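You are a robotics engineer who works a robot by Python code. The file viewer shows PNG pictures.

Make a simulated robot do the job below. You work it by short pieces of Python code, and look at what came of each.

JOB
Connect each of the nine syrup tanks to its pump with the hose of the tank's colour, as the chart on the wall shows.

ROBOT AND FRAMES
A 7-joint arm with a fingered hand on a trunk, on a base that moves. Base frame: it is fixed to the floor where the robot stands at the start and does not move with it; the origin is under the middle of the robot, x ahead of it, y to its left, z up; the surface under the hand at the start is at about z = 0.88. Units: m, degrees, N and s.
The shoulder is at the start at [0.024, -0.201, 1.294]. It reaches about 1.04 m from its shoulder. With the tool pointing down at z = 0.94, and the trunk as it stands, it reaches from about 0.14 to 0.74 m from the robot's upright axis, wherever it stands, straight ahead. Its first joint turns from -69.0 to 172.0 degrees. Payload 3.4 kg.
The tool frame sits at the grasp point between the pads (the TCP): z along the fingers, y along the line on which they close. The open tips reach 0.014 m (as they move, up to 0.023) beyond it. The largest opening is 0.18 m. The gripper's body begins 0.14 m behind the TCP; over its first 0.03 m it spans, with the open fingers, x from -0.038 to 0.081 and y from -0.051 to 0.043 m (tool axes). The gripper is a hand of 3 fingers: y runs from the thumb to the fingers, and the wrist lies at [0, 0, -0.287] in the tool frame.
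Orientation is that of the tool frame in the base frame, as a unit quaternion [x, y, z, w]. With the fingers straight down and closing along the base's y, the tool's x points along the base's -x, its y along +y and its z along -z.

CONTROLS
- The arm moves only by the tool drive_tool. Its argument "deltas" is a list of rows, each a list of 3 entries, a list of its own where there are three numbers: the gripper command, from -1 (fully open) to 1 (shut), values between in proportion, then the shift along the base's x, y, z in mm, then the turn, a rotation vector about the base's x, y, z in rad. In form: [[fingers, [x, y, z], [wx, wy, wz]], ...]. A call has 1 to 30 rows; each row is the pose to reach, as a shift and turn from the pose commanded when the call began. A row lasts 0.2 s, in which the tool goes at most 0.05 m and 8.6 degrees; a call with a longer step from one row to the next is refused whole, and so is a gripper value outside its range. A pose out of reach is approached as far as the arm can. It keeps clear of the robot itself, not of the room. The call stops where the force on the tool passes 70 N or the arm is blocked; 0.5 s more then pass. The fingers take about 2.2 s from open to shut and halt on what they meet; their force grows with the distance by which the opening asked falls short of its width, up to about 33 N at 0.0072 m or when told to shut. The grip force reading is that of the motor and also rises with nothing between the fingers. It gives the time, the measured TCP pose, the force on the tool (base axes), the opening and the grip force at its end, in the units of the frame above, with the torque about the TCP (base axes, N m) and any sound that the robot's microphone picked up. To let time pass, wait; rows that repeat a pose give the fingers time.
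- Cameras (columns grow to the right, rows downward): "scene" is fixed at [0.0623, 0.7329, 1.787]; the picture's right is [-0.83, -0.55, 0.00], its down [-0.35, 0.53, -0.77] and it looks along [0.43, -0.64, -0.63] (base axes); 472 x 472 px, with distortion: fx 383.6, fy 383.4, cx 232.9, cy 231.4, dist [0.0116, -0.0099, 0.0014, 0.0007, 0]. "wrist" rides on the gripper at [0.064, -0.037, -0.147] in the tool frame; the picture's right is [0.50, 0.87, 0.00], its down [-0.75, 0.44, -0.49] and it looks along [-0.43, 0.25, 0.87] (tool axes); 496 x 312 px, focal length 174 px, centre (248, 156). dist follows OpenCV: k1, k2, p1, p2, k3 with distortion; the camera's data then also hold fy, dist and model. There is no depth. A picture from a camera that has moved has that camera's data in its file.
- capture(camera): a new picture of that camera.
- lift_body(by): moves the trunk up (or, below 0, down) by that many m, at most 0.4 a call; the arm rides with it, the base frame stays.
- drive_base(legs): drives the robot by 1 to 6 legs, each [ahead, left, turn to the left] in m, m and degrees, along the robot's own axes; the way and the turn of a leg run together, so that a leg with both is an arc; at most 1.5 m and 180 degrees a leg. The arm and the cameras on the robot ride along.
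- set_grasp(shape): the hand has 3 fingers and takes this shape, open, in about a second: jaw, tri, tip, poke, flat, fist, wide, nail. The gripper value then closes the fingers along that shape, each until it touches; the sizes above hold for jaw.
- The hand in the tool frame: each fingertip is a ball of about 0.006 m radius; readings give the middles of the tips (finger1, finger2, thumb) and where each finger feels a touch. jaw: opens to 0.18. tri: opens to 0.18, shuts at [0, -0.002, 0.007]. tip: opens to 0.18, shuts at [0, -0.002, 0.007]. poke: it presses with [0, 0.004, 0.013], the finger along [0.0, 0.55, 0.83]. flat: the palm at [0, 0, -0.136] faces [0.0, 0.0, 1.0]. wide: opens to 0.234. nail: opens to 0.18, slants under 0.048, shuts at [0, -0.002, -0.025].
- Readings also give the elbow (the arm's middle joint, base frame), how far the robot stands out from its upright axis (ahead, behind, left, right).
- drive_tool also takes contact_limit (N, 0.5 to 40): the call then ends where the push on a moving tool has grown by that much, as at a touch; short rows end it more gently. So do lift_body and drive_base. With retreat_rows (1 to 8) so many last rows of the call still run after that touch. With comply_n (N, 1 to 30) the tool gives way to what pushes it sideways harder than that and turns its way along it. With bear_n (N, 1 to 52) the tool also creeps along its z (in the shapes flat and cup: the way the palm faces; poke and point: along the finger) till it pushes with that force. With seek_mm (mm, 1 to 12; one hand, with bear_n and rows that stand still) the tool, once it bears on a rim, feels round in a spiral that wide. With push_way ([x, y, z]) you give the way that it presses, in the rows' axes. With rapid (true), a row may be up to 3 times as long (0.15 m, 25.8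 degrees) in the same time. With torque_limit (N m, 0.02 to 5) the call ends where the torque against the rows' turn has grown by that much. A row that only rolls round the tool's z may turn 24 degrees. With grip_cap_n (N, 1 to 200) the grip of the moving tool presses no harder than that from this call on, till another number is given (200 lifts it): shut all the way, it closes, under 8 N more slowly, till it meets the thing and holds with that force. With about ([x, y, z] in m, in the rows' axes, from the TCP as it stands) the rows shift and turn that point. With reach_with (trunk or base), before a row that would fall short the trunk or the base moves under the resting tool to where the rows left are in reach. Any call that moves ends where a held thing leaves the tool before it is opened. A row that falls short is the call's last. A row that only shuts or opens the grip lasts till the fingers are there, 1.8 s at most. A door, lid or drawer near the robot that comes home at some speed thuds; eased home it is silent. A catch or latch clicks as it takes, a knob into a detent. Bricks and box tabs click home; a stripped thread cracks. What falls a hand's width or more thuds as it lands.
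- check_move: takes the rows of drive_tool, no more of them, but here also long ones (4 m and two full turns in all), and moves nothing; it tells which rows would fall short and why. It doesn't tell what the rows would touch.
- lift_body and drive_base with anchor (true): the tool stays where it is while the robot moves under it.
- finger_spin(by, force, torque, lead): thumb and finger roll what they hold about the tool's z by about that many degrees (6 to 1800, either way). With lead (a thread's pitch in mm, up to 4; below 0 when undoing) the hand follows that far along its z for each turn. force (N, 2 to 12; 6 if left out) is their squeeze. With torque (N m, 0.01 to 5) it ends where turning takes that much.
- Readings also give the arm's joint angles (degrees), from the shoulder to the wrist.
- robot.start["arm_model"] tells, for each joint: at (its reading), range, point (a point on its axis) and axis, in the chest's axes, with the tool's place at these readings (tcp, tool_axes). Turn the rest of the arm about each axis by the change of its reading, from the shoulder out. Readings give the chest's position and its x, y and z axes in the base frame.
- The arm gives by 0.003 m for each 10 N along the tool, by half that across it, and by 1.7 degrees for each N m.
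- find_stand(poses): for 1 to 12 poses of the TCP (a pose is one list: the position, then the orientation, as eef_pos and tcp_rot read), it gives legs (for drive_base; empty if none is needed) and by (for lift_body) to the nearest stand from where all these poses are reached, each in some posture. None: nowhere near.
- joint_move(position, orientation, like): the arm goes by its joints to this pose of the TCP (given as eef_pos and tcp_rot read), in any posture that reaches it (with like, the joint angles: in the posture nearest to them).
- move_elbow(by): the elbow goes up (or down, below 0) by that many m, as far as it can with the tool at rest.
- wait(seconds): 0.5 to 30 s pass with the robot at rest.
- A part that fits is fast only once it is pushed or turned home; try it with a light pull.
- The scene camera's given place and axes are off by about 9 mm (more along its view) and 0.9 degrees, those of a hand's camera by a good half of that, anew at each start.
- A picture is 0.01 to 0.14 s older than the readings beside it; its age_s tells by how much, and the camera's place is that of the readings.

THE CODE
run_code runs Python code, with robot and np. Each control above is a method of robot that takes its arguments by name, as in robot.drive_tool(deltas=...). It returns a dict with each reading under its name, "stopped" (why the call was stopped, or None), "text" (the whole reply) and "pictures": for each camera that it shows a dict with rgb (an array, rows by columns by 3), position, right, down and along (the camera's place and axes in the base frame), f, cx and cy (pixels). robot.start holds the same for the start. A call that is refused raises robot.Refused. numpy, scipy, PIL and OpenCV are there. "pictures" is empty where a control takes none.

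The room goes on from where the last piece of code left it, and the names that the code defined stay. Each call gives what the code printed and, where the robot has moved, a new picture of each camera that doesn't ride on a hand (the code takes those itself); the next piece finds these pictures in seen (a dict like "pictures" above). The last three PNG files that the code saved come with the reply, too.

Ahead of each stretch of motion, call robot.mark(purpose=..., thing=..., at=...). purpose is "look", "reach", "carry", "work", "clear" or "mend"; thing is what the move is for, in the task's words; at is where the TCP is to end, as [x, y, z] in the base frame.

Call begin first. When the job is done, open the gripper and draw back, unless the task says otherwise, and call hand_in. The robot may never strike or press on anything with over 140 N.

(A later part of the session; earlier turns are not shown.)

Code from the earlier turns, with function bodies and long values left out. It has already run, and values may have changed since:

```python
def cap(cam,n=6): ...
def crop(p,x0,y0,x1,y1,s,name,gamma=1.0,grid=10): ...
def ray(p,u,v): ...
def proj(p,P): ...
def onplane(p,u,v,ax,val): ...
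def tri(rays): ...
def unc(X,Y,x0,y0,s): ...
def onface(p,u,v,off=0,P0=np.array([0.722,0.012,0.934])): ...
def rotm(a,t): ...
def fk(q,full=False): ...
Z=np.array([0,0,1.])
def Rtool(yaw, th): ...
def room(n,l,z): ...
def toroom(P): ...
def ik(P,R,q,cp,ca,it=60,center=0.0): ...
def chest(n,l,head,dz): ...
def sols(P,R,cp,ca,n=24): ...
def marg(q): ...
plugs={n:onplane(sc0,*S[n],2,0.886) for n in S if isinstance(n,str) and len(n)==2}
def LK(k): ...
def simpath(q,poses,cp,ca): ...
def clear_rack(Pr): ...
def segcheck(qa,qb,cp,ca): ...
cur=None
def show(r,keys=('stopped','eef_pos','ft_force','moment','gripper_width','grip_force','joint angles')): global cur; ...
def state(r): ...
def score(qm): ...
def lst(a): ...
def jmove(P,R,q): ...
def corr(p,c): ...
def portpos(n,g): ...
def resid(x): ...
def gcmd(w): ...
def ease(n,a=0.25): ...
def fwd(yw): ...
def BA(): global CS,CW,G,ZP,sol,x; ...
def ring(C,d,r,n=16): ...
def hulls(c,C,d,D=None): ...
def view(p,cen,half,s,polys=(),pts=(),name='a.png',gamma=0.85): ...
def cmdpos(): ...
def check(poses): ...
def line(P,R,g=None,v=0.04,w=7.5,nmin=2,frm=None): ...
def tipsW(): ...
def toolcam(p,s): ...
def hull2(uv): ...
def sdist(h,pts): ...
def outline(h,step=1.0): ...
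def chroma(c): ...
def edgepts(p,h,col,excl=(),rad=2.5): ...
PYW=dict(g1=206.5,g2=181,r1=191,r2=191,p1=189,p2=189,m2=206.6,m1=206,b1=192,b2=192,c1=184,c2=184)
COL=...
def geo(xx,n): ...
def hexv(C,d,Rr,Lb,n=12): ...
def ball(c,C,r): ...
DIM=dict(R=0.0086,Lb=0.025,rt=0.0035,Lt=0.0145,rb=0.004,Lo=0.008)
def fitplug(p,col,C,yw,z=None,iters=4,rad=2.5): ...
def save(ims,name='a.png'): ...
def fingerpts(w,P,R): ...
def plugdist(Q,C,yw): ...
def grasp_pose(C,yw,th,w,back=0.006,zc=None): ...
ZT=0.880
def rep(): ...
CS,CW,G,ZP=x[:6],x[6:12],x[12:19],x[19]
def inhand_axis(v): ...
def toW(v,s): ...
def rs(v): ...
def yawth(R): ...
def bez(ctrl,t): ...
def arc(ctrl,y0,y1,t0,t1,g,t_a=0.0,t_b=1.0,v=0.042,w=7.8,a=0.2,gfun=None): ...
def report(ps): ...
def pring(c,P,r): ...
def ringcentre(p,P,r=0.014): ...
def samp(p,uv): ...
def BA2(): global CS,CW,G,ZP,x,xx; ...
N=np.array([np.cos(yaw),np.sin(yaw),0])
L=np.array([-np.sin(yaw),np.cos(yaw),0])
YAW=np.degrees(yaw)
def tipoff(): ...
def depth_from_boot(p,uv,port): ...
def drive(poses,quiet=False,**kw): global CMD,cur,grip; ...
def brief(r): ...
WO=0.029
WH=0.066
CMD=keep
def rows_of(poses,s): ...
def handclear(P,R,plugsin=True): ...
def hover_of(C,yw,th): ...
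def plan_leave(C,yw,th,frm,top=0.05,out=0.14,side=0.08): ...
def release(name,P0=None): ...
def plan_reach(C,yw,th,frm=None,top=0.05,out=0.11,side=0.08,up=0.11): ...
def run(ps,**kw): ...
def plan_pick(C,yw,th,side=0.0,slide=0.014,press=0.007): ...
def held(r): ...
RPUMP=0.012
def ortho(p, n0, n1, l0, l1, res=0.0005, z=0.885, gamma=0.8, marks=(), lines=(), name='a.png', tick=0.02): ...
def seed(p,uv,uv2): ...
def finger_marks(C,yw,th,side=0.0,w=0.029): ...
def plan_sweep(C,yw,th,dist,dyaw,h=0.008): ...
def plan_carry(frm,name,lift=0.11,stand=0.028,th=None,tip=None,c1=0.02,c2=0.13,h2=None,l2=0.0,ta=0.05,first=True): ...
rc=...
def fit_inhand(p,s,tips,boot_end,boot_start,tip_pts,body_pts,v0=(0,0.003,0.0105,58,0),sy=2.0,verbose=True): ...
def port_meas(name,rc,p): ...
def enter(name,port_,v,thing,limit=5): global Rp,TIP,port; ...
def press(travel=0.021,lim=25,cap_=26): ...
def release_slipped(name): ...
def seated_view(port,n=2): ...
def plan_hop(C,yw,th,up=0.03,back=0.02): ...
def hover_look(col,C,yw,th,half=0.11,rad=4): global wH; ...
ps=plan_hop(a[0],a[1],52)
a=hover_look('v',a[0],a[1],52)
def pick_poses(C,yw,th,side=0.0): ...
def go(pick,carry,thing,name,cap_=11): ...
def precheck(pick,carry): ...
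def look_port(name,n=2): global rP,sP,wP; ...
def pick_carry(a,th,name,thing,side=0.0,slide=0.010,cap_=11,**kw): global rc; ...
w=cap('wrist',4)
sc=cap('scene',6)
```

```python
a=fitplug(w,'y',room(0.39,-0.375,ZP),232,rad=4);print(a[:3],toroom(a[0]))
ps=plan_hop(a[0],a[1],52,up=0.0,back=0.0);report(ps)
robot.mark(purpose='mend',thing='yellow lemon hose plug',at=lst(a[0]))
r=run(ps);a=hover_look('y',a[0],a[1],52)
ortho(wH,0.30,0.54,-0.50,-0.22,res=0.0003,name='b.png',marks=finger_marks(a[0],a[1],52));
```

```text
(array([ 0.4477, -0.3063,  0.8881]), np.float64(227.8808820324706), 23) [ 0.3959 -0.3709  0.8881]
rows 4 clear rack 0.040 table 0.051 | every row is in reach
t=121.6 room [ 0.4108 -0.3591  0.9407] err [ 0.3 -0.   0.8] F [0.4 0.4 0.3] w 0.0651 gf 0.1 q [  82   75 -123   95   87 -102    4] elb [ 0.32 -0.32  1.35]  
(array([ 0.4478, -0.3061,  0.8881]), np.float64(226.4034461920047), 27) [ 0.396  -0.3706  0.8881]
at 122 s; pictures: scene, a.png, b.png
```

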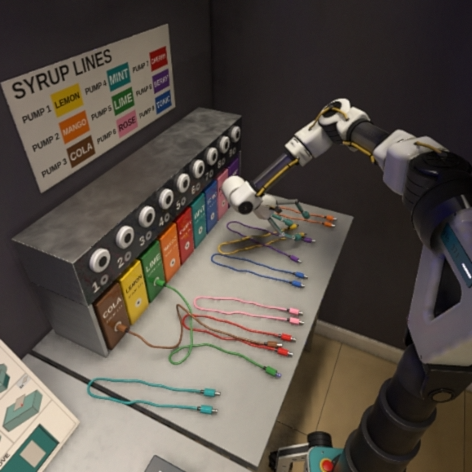

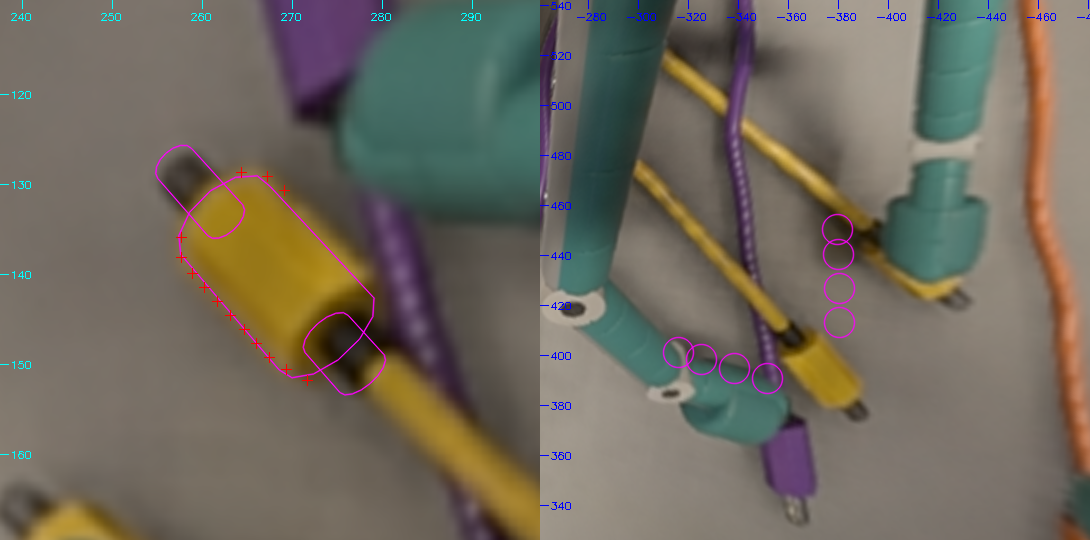

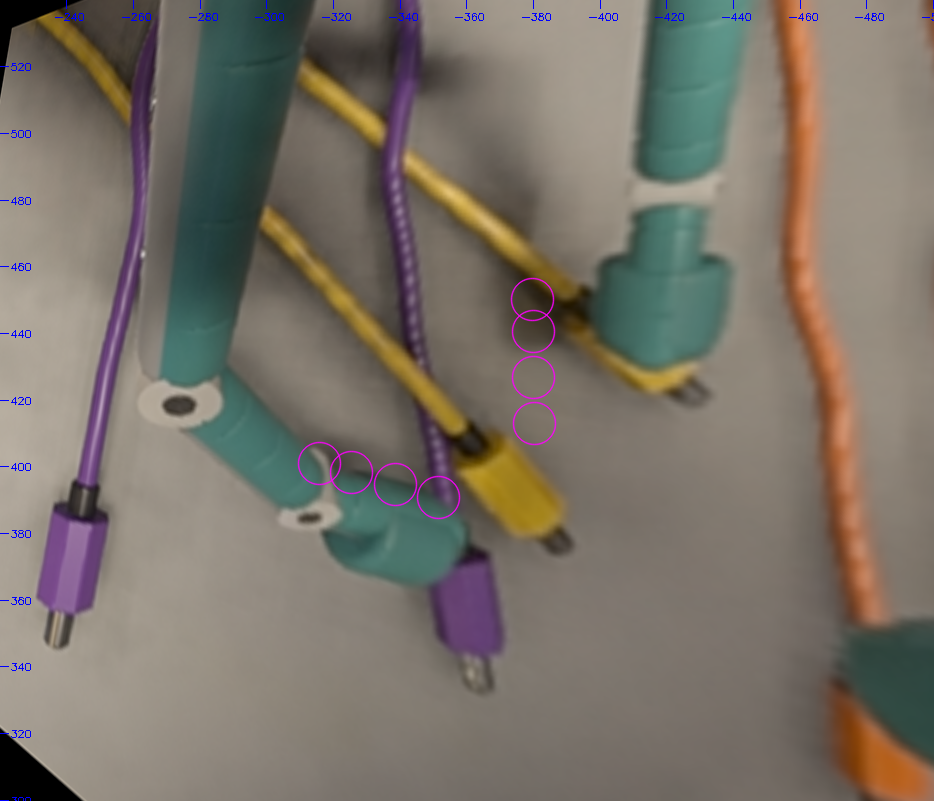

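```python
DIM.update(R=0.0084)
y2=a
v1=fitplug(wH,'v',room(0.360,-0.360,ZP),197,rad=4);print(v1[:3],toroom(v1[0]))
def straddle(C,yw,th,back,h):
    P,R=grasp_pose(C,yw,th,WO,back=back,zc=0.8873+h);return P,R
def chain(wps,g,v=0.02,w=7):
    ps=[];frm=CMD
    for P,R,*o in wps:
        ps+=line(P,R,g,v=o[0] if o else v,w=w,frm=frm);frm=dict(P=P,R=R)
    return ps
P1,R1=straddle(v1[0],v1[1],38,-0.005,0.006)
C2=v1[0]+0.064*fwd(v1[1]-90-8);P2,R2=straddle(C2,v1[1]-16,38,-0.003,0.004)
y0,t0=yawth(CMD['R'])
ps=arc([CMD['P'],P1+0.045*Z,P1+0.035*Z,P1],y0,v1[1],t0,38,gcmd(WO),0,0.7,v=0.02,w=8)
ps+=line(P2,R2,gcmd(WO),v=0.014,frm=dict(P=P1,R=R1))
H,RH=hover_of(y2[0],y2[1],52)
ps+=arc([P2,P2+0.05*Z,H+0.01*Z,H],v1[1]-16,y2[1],38,52,gcmd(WO),0.15,1,v=0.03,w=8.4,gfun=lambda t:gcmd(WO) if t<0.3 else gcmd(WH))
report(ps)
if min(handclear(P,R)[0] for P,R,g in ps)>0.008:
    robot.mark(purpose='mend',thing='violet plug out of the way of the yellow plug',at=lst(P2))
    r=run(ps);a=hover_look('y',y2[0],y2[1],52)
    ortho(wH,0.30,0.54,-0.50,-0.22,res=0.0003,name='b.png',marks=finger_marks(a[0],a[1],52))
```

```text
(array([ 0.4121, -0.2979,  0.8881]), np.float64(196.12899162891947), 37) [ 0.362  -0.3571  0.8881]
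rows 24 clear rack 0.038 table 0.007 | every row is in reach
t=127.0 room [ 0.4106 -0.3594  0.9402] err [-0.2 -0.2  0.3] F [-0.3 -0.2  0.6] w 0.0654 gf 0.0 q [  84   74 -125   93   89 -101    4] elb [ 0.33 -0.32  1.36]  
(array([ 0.4478, -0.3061,  0.8881]), np.float64(226.4034461920047), 2) [ 0.396  -0.3706  0.8881]
at 127 s; pictures: scene, a.png, b.png
```

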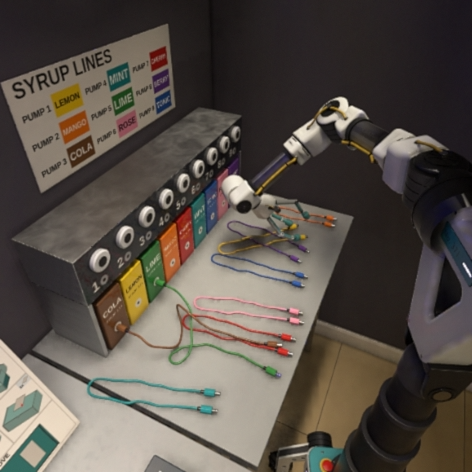

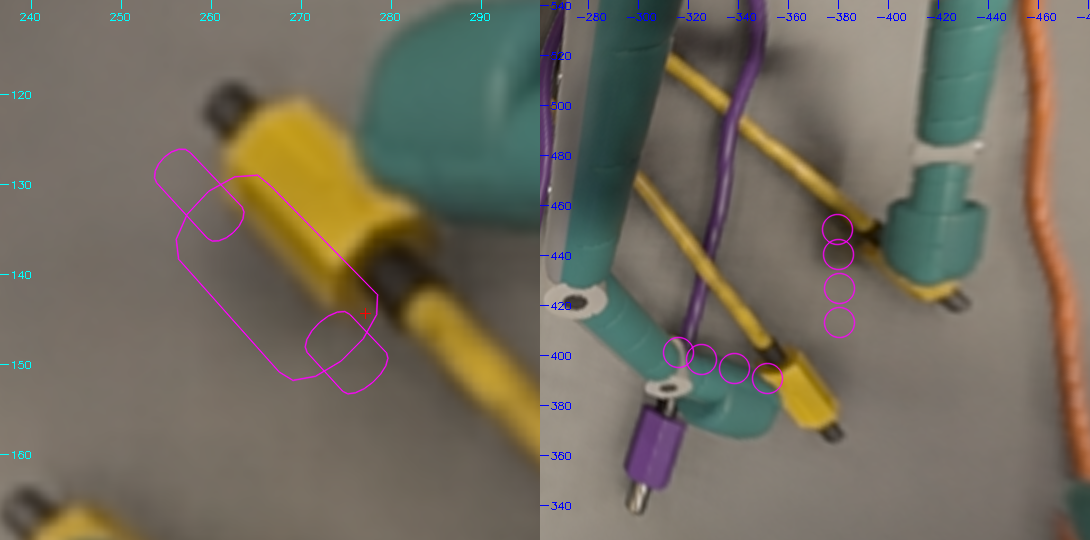

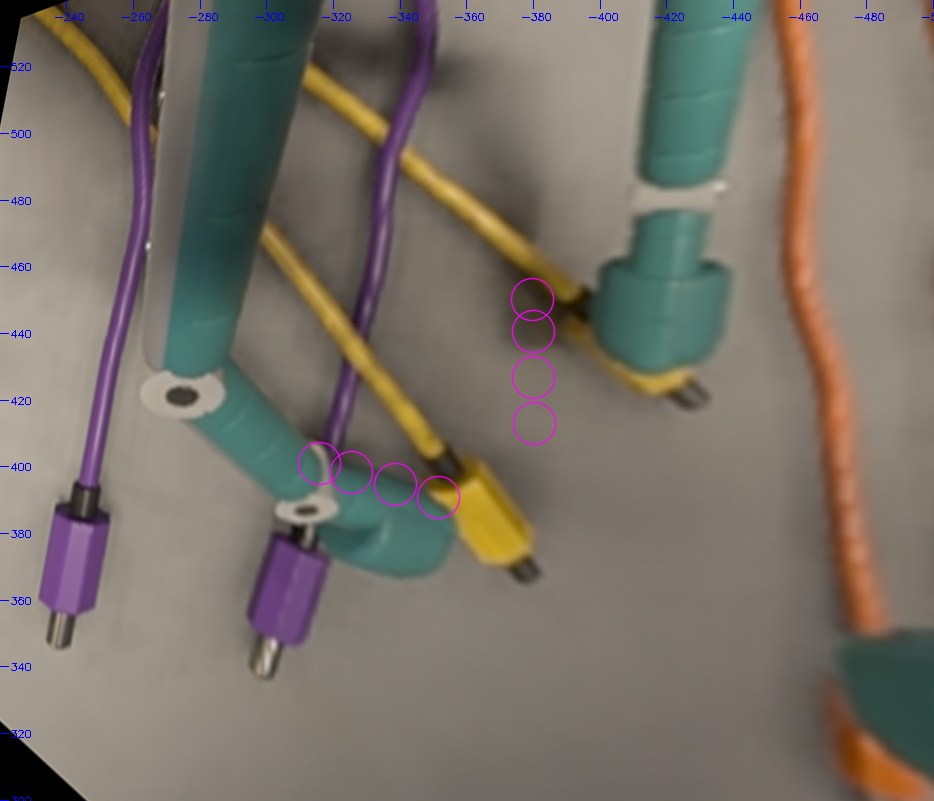

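```python
def coarse(p,col,C,yw,rng_=0.02,dy=(-20,-10,0,10,20)):
    c=corr(p,CW);bg=np.array([0.02,0,-0.02]);u=chroma(COL[col])-bg;ul=np.linalg.norm(u);u/=ul
    ch=chroma(p['rgb'])-bg;f=ch@u/ul;g=np.linalg.norm(ch-(ch@u)[...,None]*u,axis=-1)/ul
    m=((f>0.5)&(g<0.35*np.maximum(f,1))).astype(np.float32);tb=(np.linalg.norm(ch,axis=-1)<0.25*ul+0.01).astype(np.float32)
    A,B=np.meshgrid(np.linspace(-0.011,0.011,7),np.linspace(-0.006,0.006,5));ins=np.c_[A.ravel(),B.ravel()]
    out=np.array([[a,s*0.0135] for a in np.linspace(-0.011,0.011,7) for s in(1,-1)]+[[s*0.02,b] for s in(1,-1) for b in(-0.008,0.008)])
    gx=np.arange(-rng_,rng_+1e-6,0.002);D=np.array([[a,b,0] for a in gx for b in gx]);best=(-9,)
    for d in dy:
        F=np.stack([fwd(yw+d),fwd(yw+d+90)]);pts=np.vstack([ins,out])@F
        uv=proj(c,(C+D[:,None]+pts[None]).reshape(-1,3));iu=np.clip(np.round(uv).astype(int),0,[495,311])
        M=m[iu[:,1],iu[:,0]].reshape(len(D),-1);T=tb[iu[:,1],iu[:,0]].reshape(len(D),-1)
        s=(M-T)[:,:len(ins)].mean(1)-0.7*M[:,len(ins):].mean(1)-2*np.linalg.norm(D,axis=1)-0.001*abs(d);k=s.argmax()
        if s[k]>best[0]:best=(s[k],C+D[k],yw+d)
    return best[1],best[2]
def hover_look(col,C,yw,th,half=0.11,rng_=0.016,n=4):
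    global wH
    wH=cap('wrist',n);a=fitplug(wH,col,*coarse(wH,col,C,yw,rng_));print(a[:3],toroom(a[0]));q=toroom(a[0])
    o=ortho(wH,q[0]-0.07,q[0]+0.146,q[1]-half,q[1]+half,res=0.0004,marks=finger_marks(a[0],a[1],th),name=None)
    save([a[3],o[:540]]);return a
a=hover_look('y',y2[0],y2[1],50)
```

```text
(array([ 0.439 , -0.2984,  0.8881]), np.float64(222.6440843221739), 32) [ 0.3885 -0.3618  0.8881]
at 127 s; pictures: a.png
```

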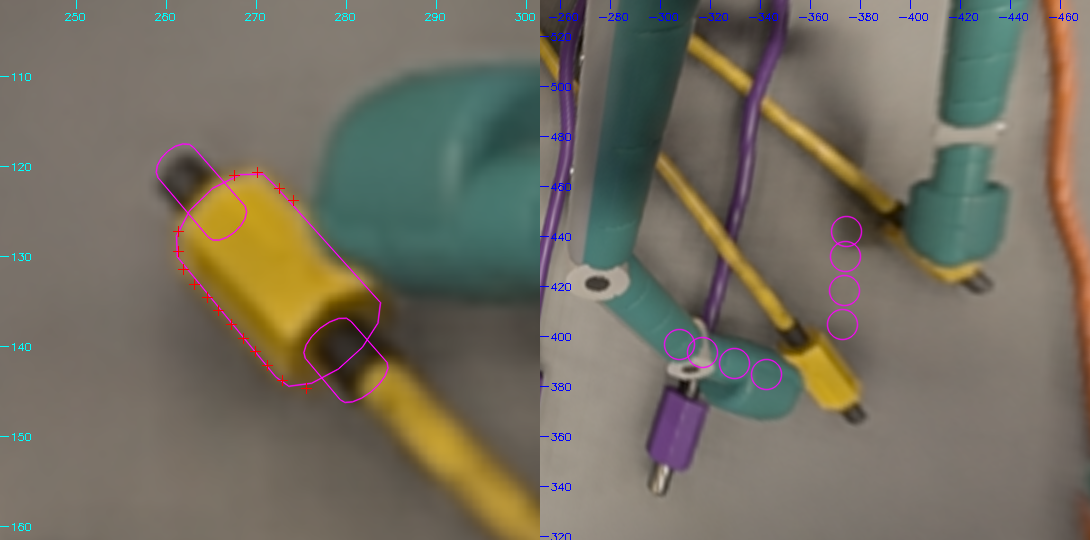

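```python
def plan_pick(C,yw,th,side=0.0,slide=0.010,press=0.007,pre=0.0):
    P,R=pick_poses(C,yw,th,side);f=fwd(yw);g=gcmd(WO);H=CMD['P'];off=-slide*f+pre*fwd(yw+90);B=P+off
    ps=[(H+(B+0.004*Z-H)*t,R,g) for t in(0.15,0.45,0.75,0.93,1.0)]
    if np.linalg.norm(off)>0.004: ps+=[(P+0.5*off+0.002*Z,R,g)]
    ps+=[(P+0.0005*Z,R,g),(P-0.003*Z,R,g)]
    E=P-press*Z
    ps+=[(P-(press-0.0015)*Z,R,gcmd(0.021)),(E,R,gcmd(0.015)),(E,R,gcmd(0.015))]
    return ps
def gstate():
    t=np.array(cur['fingertips']);F=t[:2].mean(0)
    print('      F y,z %.1f %.1f halfx %.1f  T y,z %.1f %.1f  dy %.1f'%(F[1]*1e3,F[2]*1e3,(t[0,0]-t[1,0])*500,t[2,1]*1e3,t[2,2]*1e3,(F[1]-t[2,1])*1e3))
def hv(): return view(cap('wrist',1),(251,143),24,8,name=None,gamma=0.55)
pick=plan_pick(a[0],224.5,50,side=0.006,slide=0.004,pre=-0.006)
E,RE=pick[-1][:2]
robot.mark(purpose='reach',thing='yellow lemon hose plug',at=lst(E))
r=drive(pick,grip_cap_n=8);print(tipsW()[:,2]);gstate();ims=[hv()]
if held(r):
    robot.mark(purpose='carry',thing='yellow hose plug to the lemon tank',at=lst(portpos('lemon',G)-0.06*N))
    A=E+0.045*Z
    r=drive([(E+dz*Z,RE,1.0) for dz in(0.004,0.012,0.024,0.036,0.045)],grip_cap_n=17);gstate();ims.append(hv())
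    if held(r) and not r['stopped']:
        B=room(0.40,-0.27,0.955)
        ps=arc([A,A+0.015*Z+0.02*L,B-0.03*L,B],224.5,295,50,56,1.0,w=8.4)
        r=drive(ps);gstate();ims.append(hv())
save(ims)
sc=cap('scene',2);crop(sc,200,190,350,320,6,'b.png',0.9);
```

```text
t=129.7 room [ 0.3961 -0.3616  0.8946] err [-1.1  1.4  1.8] F [ 0.6 -0.1  5.9] w 0.0184 gf 8.0 q [  77   74 -123   91   89  -95    5] elb [ 0.33 -0.32  1.34]  
      touch [[0.0081, 0.0043, 0.0061], [-0.0075, 0.0053, 0.0055], [-0.0001, -0.0105, 0.0085]] tips [[0.0133, 0.0032, 0.0063], [-0.0121, 0.0052, 0.0065], [-0.0004, -0.0128, 0.0058]]
[0.8881 0.8864 0.9007]
      F y,z 4.2 6.4 halfx 12.7  T y,z -12.8 5.8  dy 17.0
t=131.2 room [ 0.3962 -0.3633  0.913 ] err [-0.7  0.5 -0.7] F [-0.3  0.1  1.1] w 0.0 gf 0.4 q [  78   76 -121   94   88  -98    5] elb [ 0.31 -0.33  1.35] STOP stopped in row 5: the held thing left the tool; the commanded pose is now t 
      F y,z 3.4 7.5 halfx 6.9  T y,z -5.6 8.5  dy 9.0
at 131 s; pictures: scene, a.png, b.png
```

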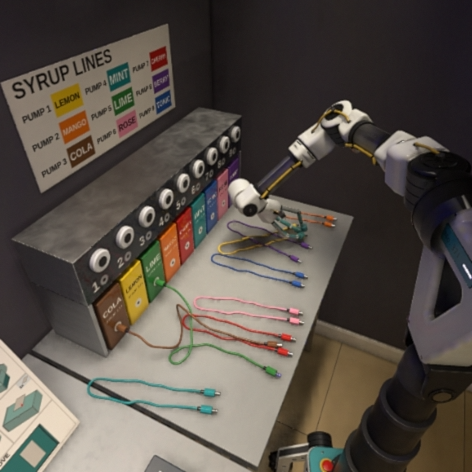

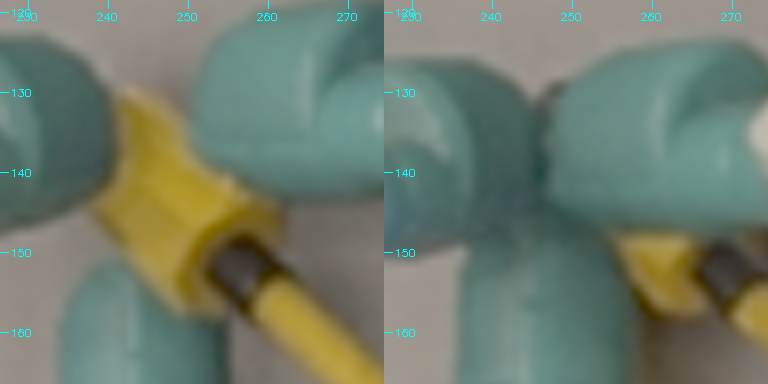

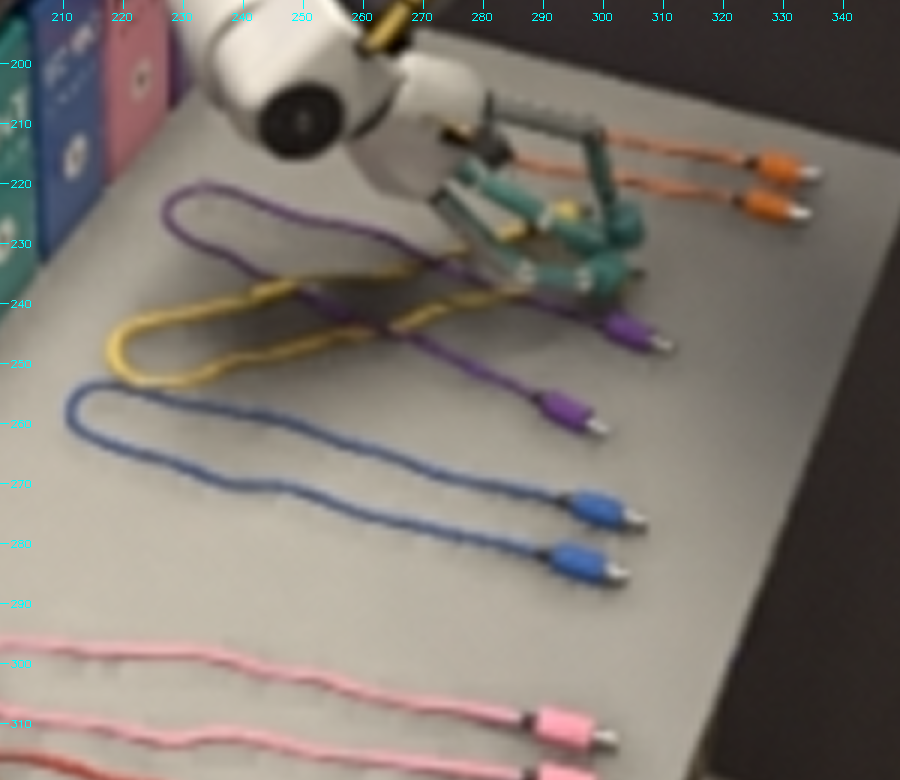

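```python
def yaws():
    return dict(y2=(room(0.389,-0.362,ZP),224),v1=(room(0.362,-0.305,ZP),172),v2=(room(0.372,-0.24,ZP),180),b1=(plugs['b1'],192),p1=(room(0.303,-0.03,ZP),197),r1=(plugs['r1'],198),g2=(room(0.29,0.185,ZP),186),m1=(plugs['m1'],206),o1=(plugs['o1'],192))
s=state(cur)
for st in [None,(-0.02,0.15,30,0.14),(0.02,0.15,30,0.14),(0.04,0.12,30,0.14),(0.04,0.15,38,0.14)]:
    cp,ca=(s['cp'],s['ca']) if st is None else chest(*st);o=''
    for k,(C,yw) in yaws().items():
        P,R=pick_poses(C,yw,60);q,e=ik(P+0.03*Z,R,np.array([80,60,-120,88,120,-95,30.]),cp,ca,50,25);o+=' %s:%s(%d)'%(k,int(marg(q)) if e<1e-3 else 'x',q[5])
    o+='\n    '
    for k in(1,3,5,7,9):
        for z in(0.94,1.12):
            q,e=ik(room(0.65,LK(k),z+0.008),Rtool(YAW,66),np.array([70,52,-124,108,-9,-75,-53.]),cp,ca,50,25);o+=' %s%d:%s(%d)'%('t' if z<1 else 'P',k,int(marg(q)) if e<1e-3 else 'x',q[5])
    print(st,o)
P,R=pick_poses(*yaws()['y2'],60);print(check([(P+0.03*Z,R,0.6),(P,R,0.6)]).split('\nfing')[0],handclear(P,R))
```

```text
None  y2:8(-106) v1:6(-108) v2:8(-106) b1:11(-103) p1:17(-97) r1:19(-95) g2:24(-90) m1:x(-115) o1:x(-109)
     t1:30(-84) P1:13(-101) t3:35(-76) P3:12(-88) t5:34(-60) P5:11(-60) t7:48(-44) P7:28(-30) t9:54(-39) P9:22(11)
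(-0.02, 0.15, 30, 0.14)  y2:12(-102) v1:6(-108) v2:10(-104) b1:14(-100) p1:19(-95) r1:20(-94) g2:24(-90) m1:x(-115) o1:x(-108)
     t1:35(-79) P1:17(-97) t3:42(-72) P3:17(-85) t5:42(-58) P5:16(-60) t7:56(-45) P7:33(-34) t9:57(-40) P9:16(18)
(0.02, 0.15, 30, 0.14)  y2:12(-102) v1:11(-103) v2:13(-101) b1:16(-98) p1:21(-93) r1:22(-92) g2:27(-87) m1:x(-115) o1:x(-105)
     t1:32(-82) P1:14(-100) t3:38(-76) P3:12(-90) t5:37(-63) P5:11(-64) t7:51(-50) P7:29(-38) t9:58(-46) P9:14(16)
(0.04, 0.12, 30, 0.14)  y2:12(-102) v1:15(-99) v2:16(-98) b1:18(-96) p1:23(-91) r1:24(-90) g2:29(-85) m1:x(-115) o1:15(-99)
     t1:30(-84) P1:12(-102) t3:35(-79) P3:12(-94) t5:34(-68) P5:8(-71) t7:46(-55) P7:23(-44) t9:56(-49) P9:12(11)
(0.04, 0.15, 38, 0.14)  y2:17(-97) v1:18(-96) v2:19(-95) b1:22(-92) p1:26(-88) r1:27(-87) g2:32(-82) m1:9(-105) o1:18(-96)
     t1:27(-87) P1:11(-103) t3:32(-82) P3:6(-95) t5:33(-71) P5:7(-69) t7:48(-63) P7:26(-50) t9:53(-61) P9:28(-45)
every row is in reach (np.float64(0.053079115328116315), np.float64(0.01528557158514987))
at 131 s; pictures: scene
```

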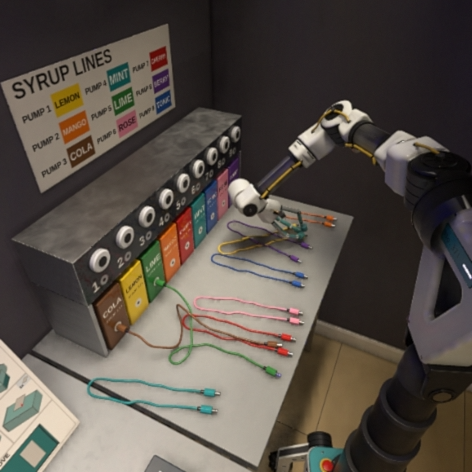

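```python
H,RH=hover_of(a[0],224,60);H=H+0.035*fwd(224)
robot.mark(purpose='mend',thing='yellow lemon hose plug',at=lst(a[0]))
r=drive(line(H,RH,gcmd(WH),v=0.015,w=4))
a=hover_look('y',a[0],224,60)
ortho(wH,0.30,0.54,-0.50,-0.22,res=0.0003,name='b.png',marks=finger_marks(a[0],a[1],60)+finger_marks(a[0]+0.03*fwd(a[1]),a[1],60));
```

```text
t=132.5 room [ 0.375  -0.3703  0.9392] err [-1.4 -0.  -0.7] F [ 0.1  0.4 -0.7] w 0.0647 gf 0.1 q [  77   74 -122   92   90 -106    6] elb [ 0.33 -0.32  1.34]  
(array([ 0.4422, -0.3036,  0.8881]), np.float64(225.14467199165475), 49) [ 0.3909 -0.3673  0.8881]
at 133 s; pictures: scene, a.png, b.png
```

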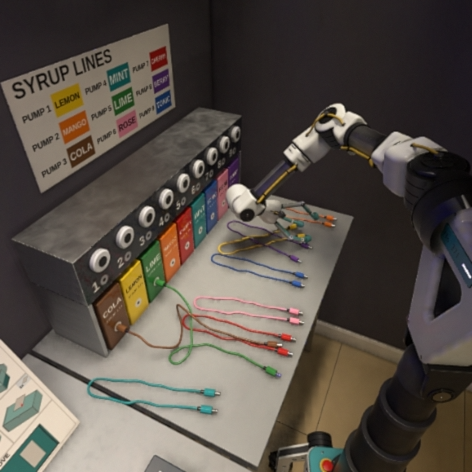

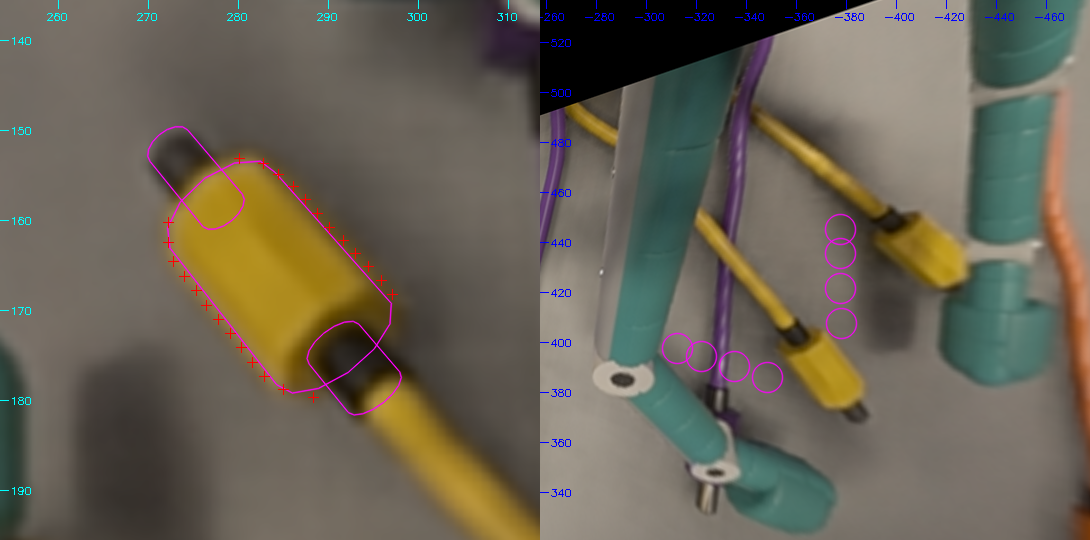

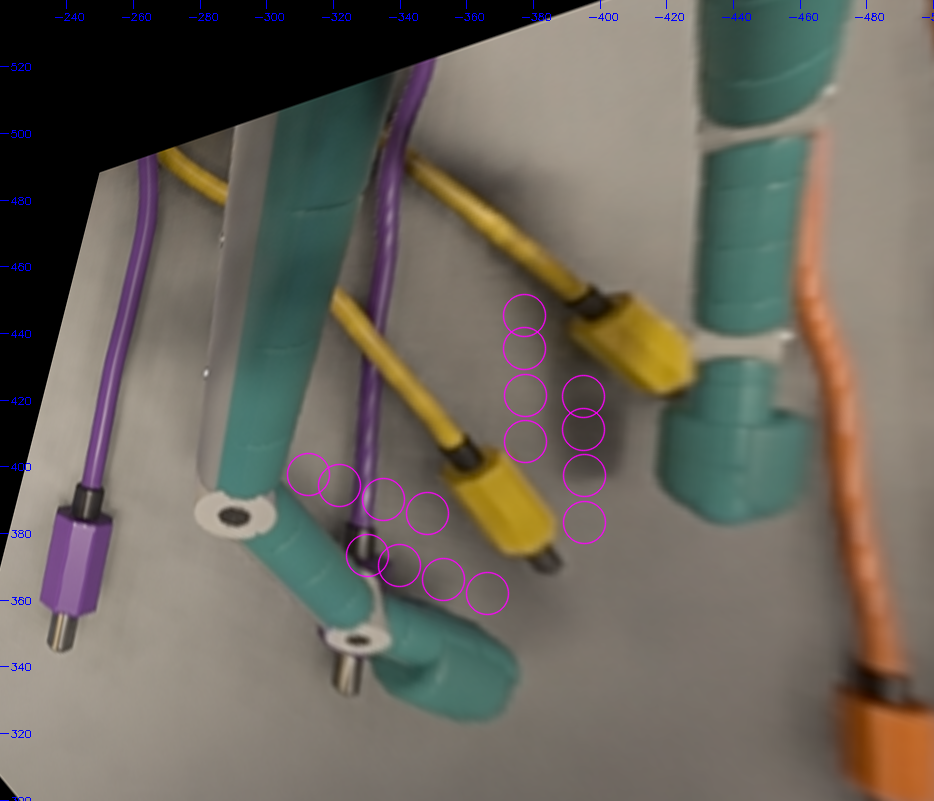

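```python
def hosedist(Q,poly,zh=0.0035):
    P=np.array([room(n,l,ZT+zh) for n,l in poly]);d=9
    for A,B in zip(P,P[1:]):
        t=np.clip((Q-A)@(B-A)/((B-A)@(B-A)),0,1);d=min(d,np.linalg.norm(Q-A-np.outer(t,B-A),axis=1).min())
    return d-0.003-0.0065
def obst(P,R,pl,ho):
    Q=fingerpts(WO,P,R);return min([plugdist(Q,C,y).min() for C,y in pl]+[hosedist(Q,h) for h in ho])
def landing(C,yw,th,pl,ho,al=np.arange(-0.04,0.101,0.01),bl=np.arange(-0.03,0.031,0.01)):
    P,R=pick_poses(C,yw,th);print('rows: ahead mm; cols: to the plug left mm',(bl*1000).round())
    for a_ in al: print('%4d'%round(a_*1000),np.array([obst(P+a_*fwd(yw)+b_*fwd(yw+90)+0.001*Z,R,pl+[(C,yw)],ho)*1000 for b_ in bl]).round(0))
y1=fitplug(wH,'y',*coarse(wH,'y',plugs['y1'],241));print(y1[:3],toroom(y1[0]))
pl=[(room(0.359,-0.326,ZP),184.5),(y1[0],y1[1])];ho=[[(0.382,-0.329),(0.44,-0.331),(0.49,-0.339)],[(0.455,-0.39),(0.49,-0.345)],[(0.34,-0.486),(0.43,-0.47),(0.47,-0.461)]]
landing(a[0],a[1],60,pl,ho,al=np.arange(0,0.101,0.01))
```

```text
(array([ 0.4945, -0.3351,  0.8881]), np.float64(238.87686915124354), 27) [ 0.4378 -0.4064  0.8881]
rows: ahead mm; cols: to the plug left mm [-30. -20. -10.   0.  10.  20.  30.]
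   0 [-6. -6. -6. -3. -6. -6. -6.]
  10 [-6. -6. -6. -3. -6. -6. -6.]
  20 [-6. -6. -6. -6. -6. -6. -6.]
  30 [-6. -6. -6. -6. -6. -6. -6.]
  40 [-6. -6. -6. -6. -5. -6. -6.]
  50 [-6. -6. -6. -6. -4. -6. -6.]
  60 [-6. -5. -6. -3. -2. -3. -3.]
  70 [-2. -1. -4. -1.  1.  1.  2.]
  80 [ 3.  1. -1.  2.  4.  4.  6.]
  90 [ 7.  4.  3.  4.  7.  8. 10.]
 100 [11.  7.  7.  7. 11. 12. 10.]
at 133 s; pictures: none, as the robot has not moved
```

```python
y2=a
v1=(room(0.359,-0.326,ZP),184.5)
P1,R1=straddle(v1[0],v1[1],42,-0.001,0.006)
print(obst(P1,R1,[v1,(y2[0],y2[1])],[[(0.41,-0.355),(0.45,-0.32)]]))
C2=v1[0]+0.060*fwd(v1[1]-90-8);P2,R2=straddle(C2,v1[1]-16,44,0.002,0.004)
y0,t0=yawth(CMD['R'])
ps=arc([CMD['P'],P1+0.04*Z,P1+0.03*Z,P1],y0,v1[1],t0,42,gcmd(WO),0,0.7,v=0.02,w=8)
ps+=line(P2,R2,gcmd(WO),v=0.014,frm=dict(P=P1,R=R1))
H,RH=hover_of(y2[0],y2[1]-2,60);H=H+0.012*fwd(y2[1])+0.005*L
ps+=arc([P2,P2+0.05*Z,H+0.01*Z,H],v1[1]-16,y2[1]-2,44,60,gcmd(WO),0.15,1,v=0.03,w=8.4,gfun=lambda t:gcmd(WO) if t<0.3 else gcmd(WH))
report(ps)
if min(handclear(P,R)[0] for P,R,g in ps)>0.008 and 'every row' in check(ps):
    robot.mark(purpose='mend',thing='violet plug out of the way of the yellow plug',at=lst(P2))
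    r=run(ps);a=hover_look('y',y2[0],y2[1],60)
    ortho(wH,0.30,0.54,-0.50,-0.22,res=0.0003,name='b.png',marks=finger_marks(a[0],a[1],60))
```

```text
0.002615670983663502
rows 26 clear rack 0.027 table 0.010 | every row is in reach
t=138.3 room [ 0.3969 -0.3596  0.9404] err [-1.1 -1.6  0.5] F [-0.3  0.4  0.1] w 0.066 gf 0.0 q [  79   70 -123   87   93 -106    5] elb [ 0.34 -0.3   1.34]  
(array([ 0.4414, -0.2987,  0.8881]), np.float64(227.32946884176854), 47) [ 0.3908 -0.3623  0.8881]
at 138 s; pictures: scene, a.png, b.png
```

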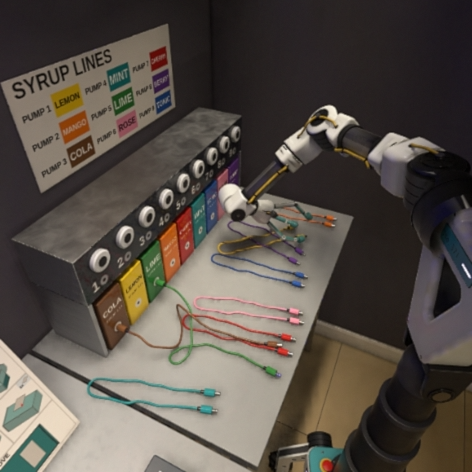

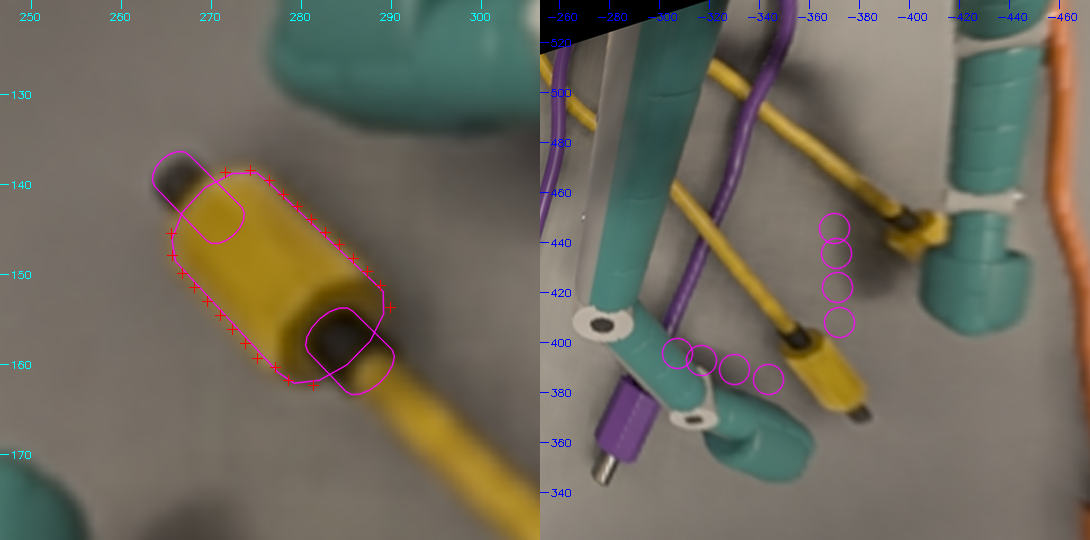

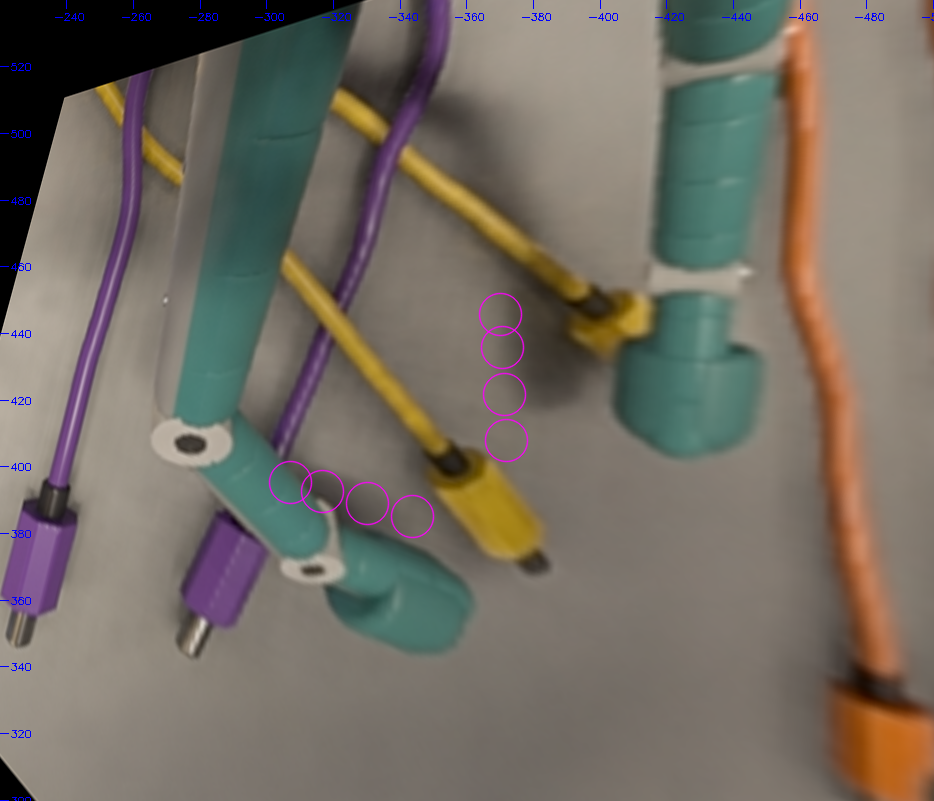

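```python
th=60
pick=plan_pick(a[0],a[1]+1,th,side=0.008,slide=0.0,pre=-0.007,press=0.0065)
E,RE=pick[-1][:2]
robot.mark(purpose='reach',thing='yellow lemon hose plug',at=lst(E))
r=drive(pick,grip_cap_n=8);print(tipsW()[:,2]);gstate();ims=[hv()]
if held(r):
    robot.mark(purpose='carry',thing='yellow hose plug to the lemon tank',at=lst(portpos('lemon',G)-0.06*N))
    r=drive([(E+dz*Z,RE,1.0) for dz in(0.004,0.011,0.020,0.027)]);gstate();ims.append(hv())
    if held(r) and not r['stopped']:
        A=E+0.04*Z
        r=drive([(E+dz*Z,RE,1.0) for dz in(0.030,0.034,0.037,0.04)],grip_cap_n=15);gstate();ims.append(hv())
    if held(r) and not r['stopped']:
        B=room(0.40,-0.27,0.955)
        ps=arc([A,A+0.015*Z+0.02*L,B-0.03*L,B],a[1]+1,295,th,60,1.0,w=8.4)
        r=drive(ps);gstate();ims.append(hv())
save(ims)
sc=cap('scene',2);crop(sc,200,190,350,320,6,'b.png',0.9);
```

```text
t=141.0 room [ 0.4011 -0.3611  0.8937] err [-1.1  2.1  0.3] F [-0.1  0.1  4.9] w 0.0197 gf 8.0 q [  73   65 -124   83   90 -100    3] elb [ 0.36 -0.28  1.32]  
      touch [[0.0083, 0.0013, 0.0055], [-0.0089, 0.0057, 0.0062], [0.0001, -0.0083, 0.0071]] tips [[0.0135, 0.001, 0.0051], [-0.0117, 0.006, 0.0056], [-0.0004, -0.0107, 0.005]]
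[0.8903 0.8857 0.9005]
      F y,z 3.5 5.4 halfx 12.6  T y,z -10.7 5.0  dy 14.2
t=142.4 room [ 0.3998 -0.3629  0.9197] err [-2.4  0.4 -0.7] F [ 0.8 -0.3 -0.5] w 0.0181 gf 8.4 q [  77   68 -125   88   89 -103    4] elb [ 0.35 -0.3   1.33]  
      touch [[0.008, 0.0036, 0.0064], [-0.0083, 0.0064, 0.0057], [-0.0001, -0.0055, 0.0073]] tips [[0.0118, 0.0041, 0.0053], [-0.0117, 0.006, 0.0054], [-0.0005, -0.0099, 0.0052]]
      F y,z 5.1 5.4 halfx 11.8  T y,z -9.9 5.2  dy 15.0
t=143.5 room [ 0.4019 -0.3629  0.9259] err [-0.4  0.6  0.5] F [-0.2 -0.1  0.4] w 0.0022 gf 0.0 q [  78   69 -124   88   89 -104    4] elb [ 0.35 -0.3   1.33] STOP stopped in row 4: the held thing left the tool; the commanded pose is now t 
      F y,z 3.9 6.9 halfx 5.9  T y,z -7.9 6.8  dy 11.8
at 143 s; pictures: scene, a.png, b.png
```

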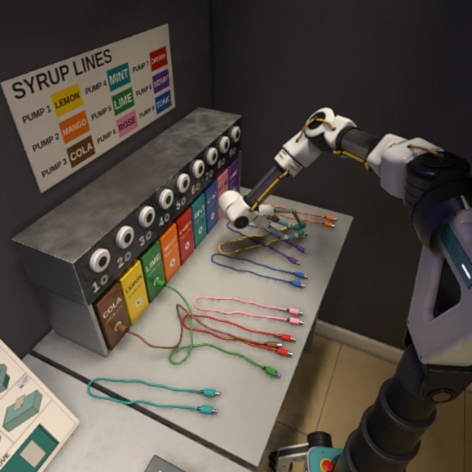

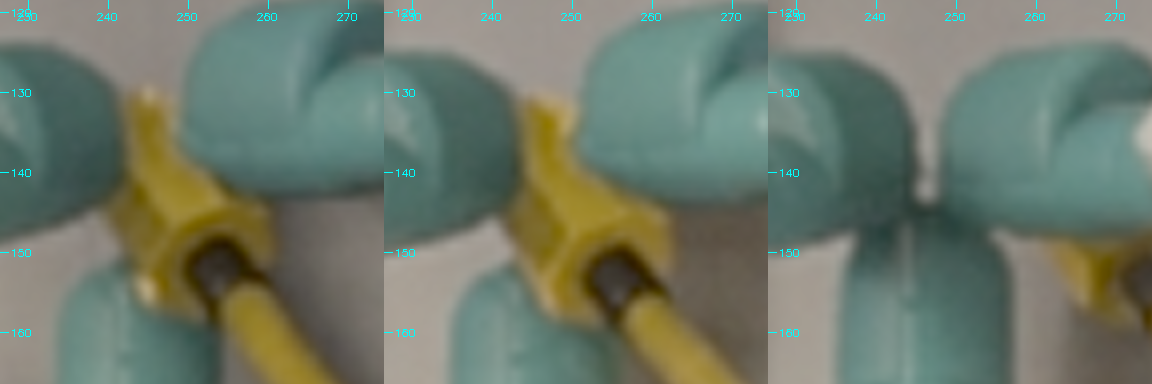

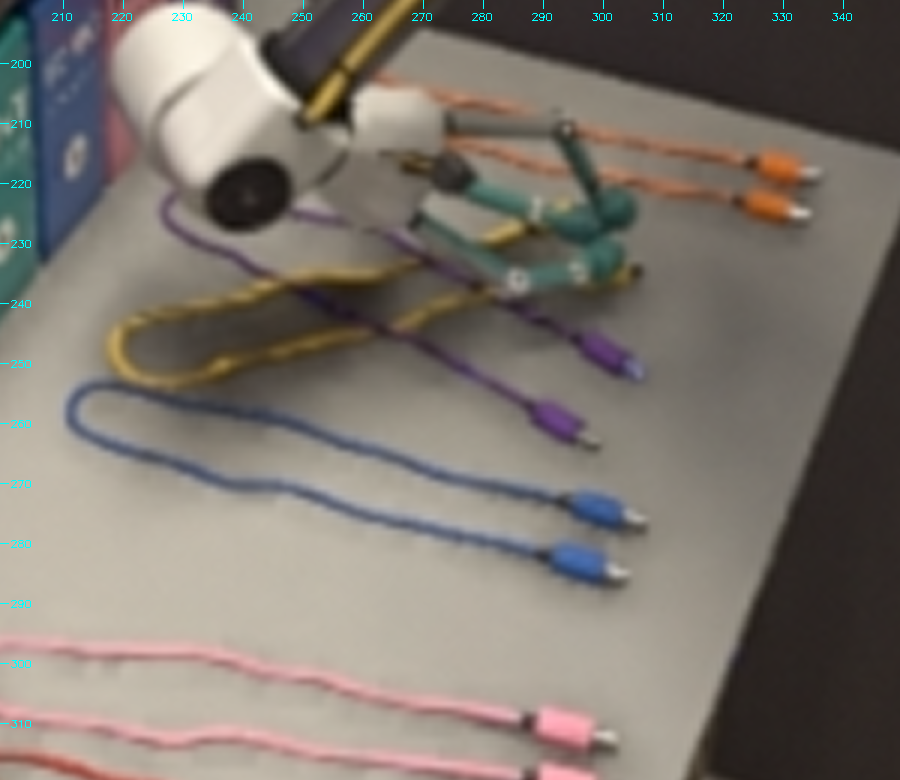

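```python
import inspect
sc=cap('scene',8)
ortho(sc,0.22,0.72,-0.58,0.40,res=0.0008,name='a.png')
view(sc,(236,236),236,2,name='b.png')
wH=cap('wrist',4)
view(wH,(248,156),248,2,name='c.png')
brief(cur)
```

```text
t=143.5 room [ 0.4019 -0.3629  0.9259] err [-0.4  0.6  0.5] F [-0.2 -0.1  0.4] w 0.0022 gf 0.0 q [  78   69 -124   88   89 -104    4] elb [ 0.35 -0.3   1.33] STOP stopped in row 4: the held thing left the tool; the commanded pose is now t
at 143 s; pictures: a.png, b.png, c.png
```

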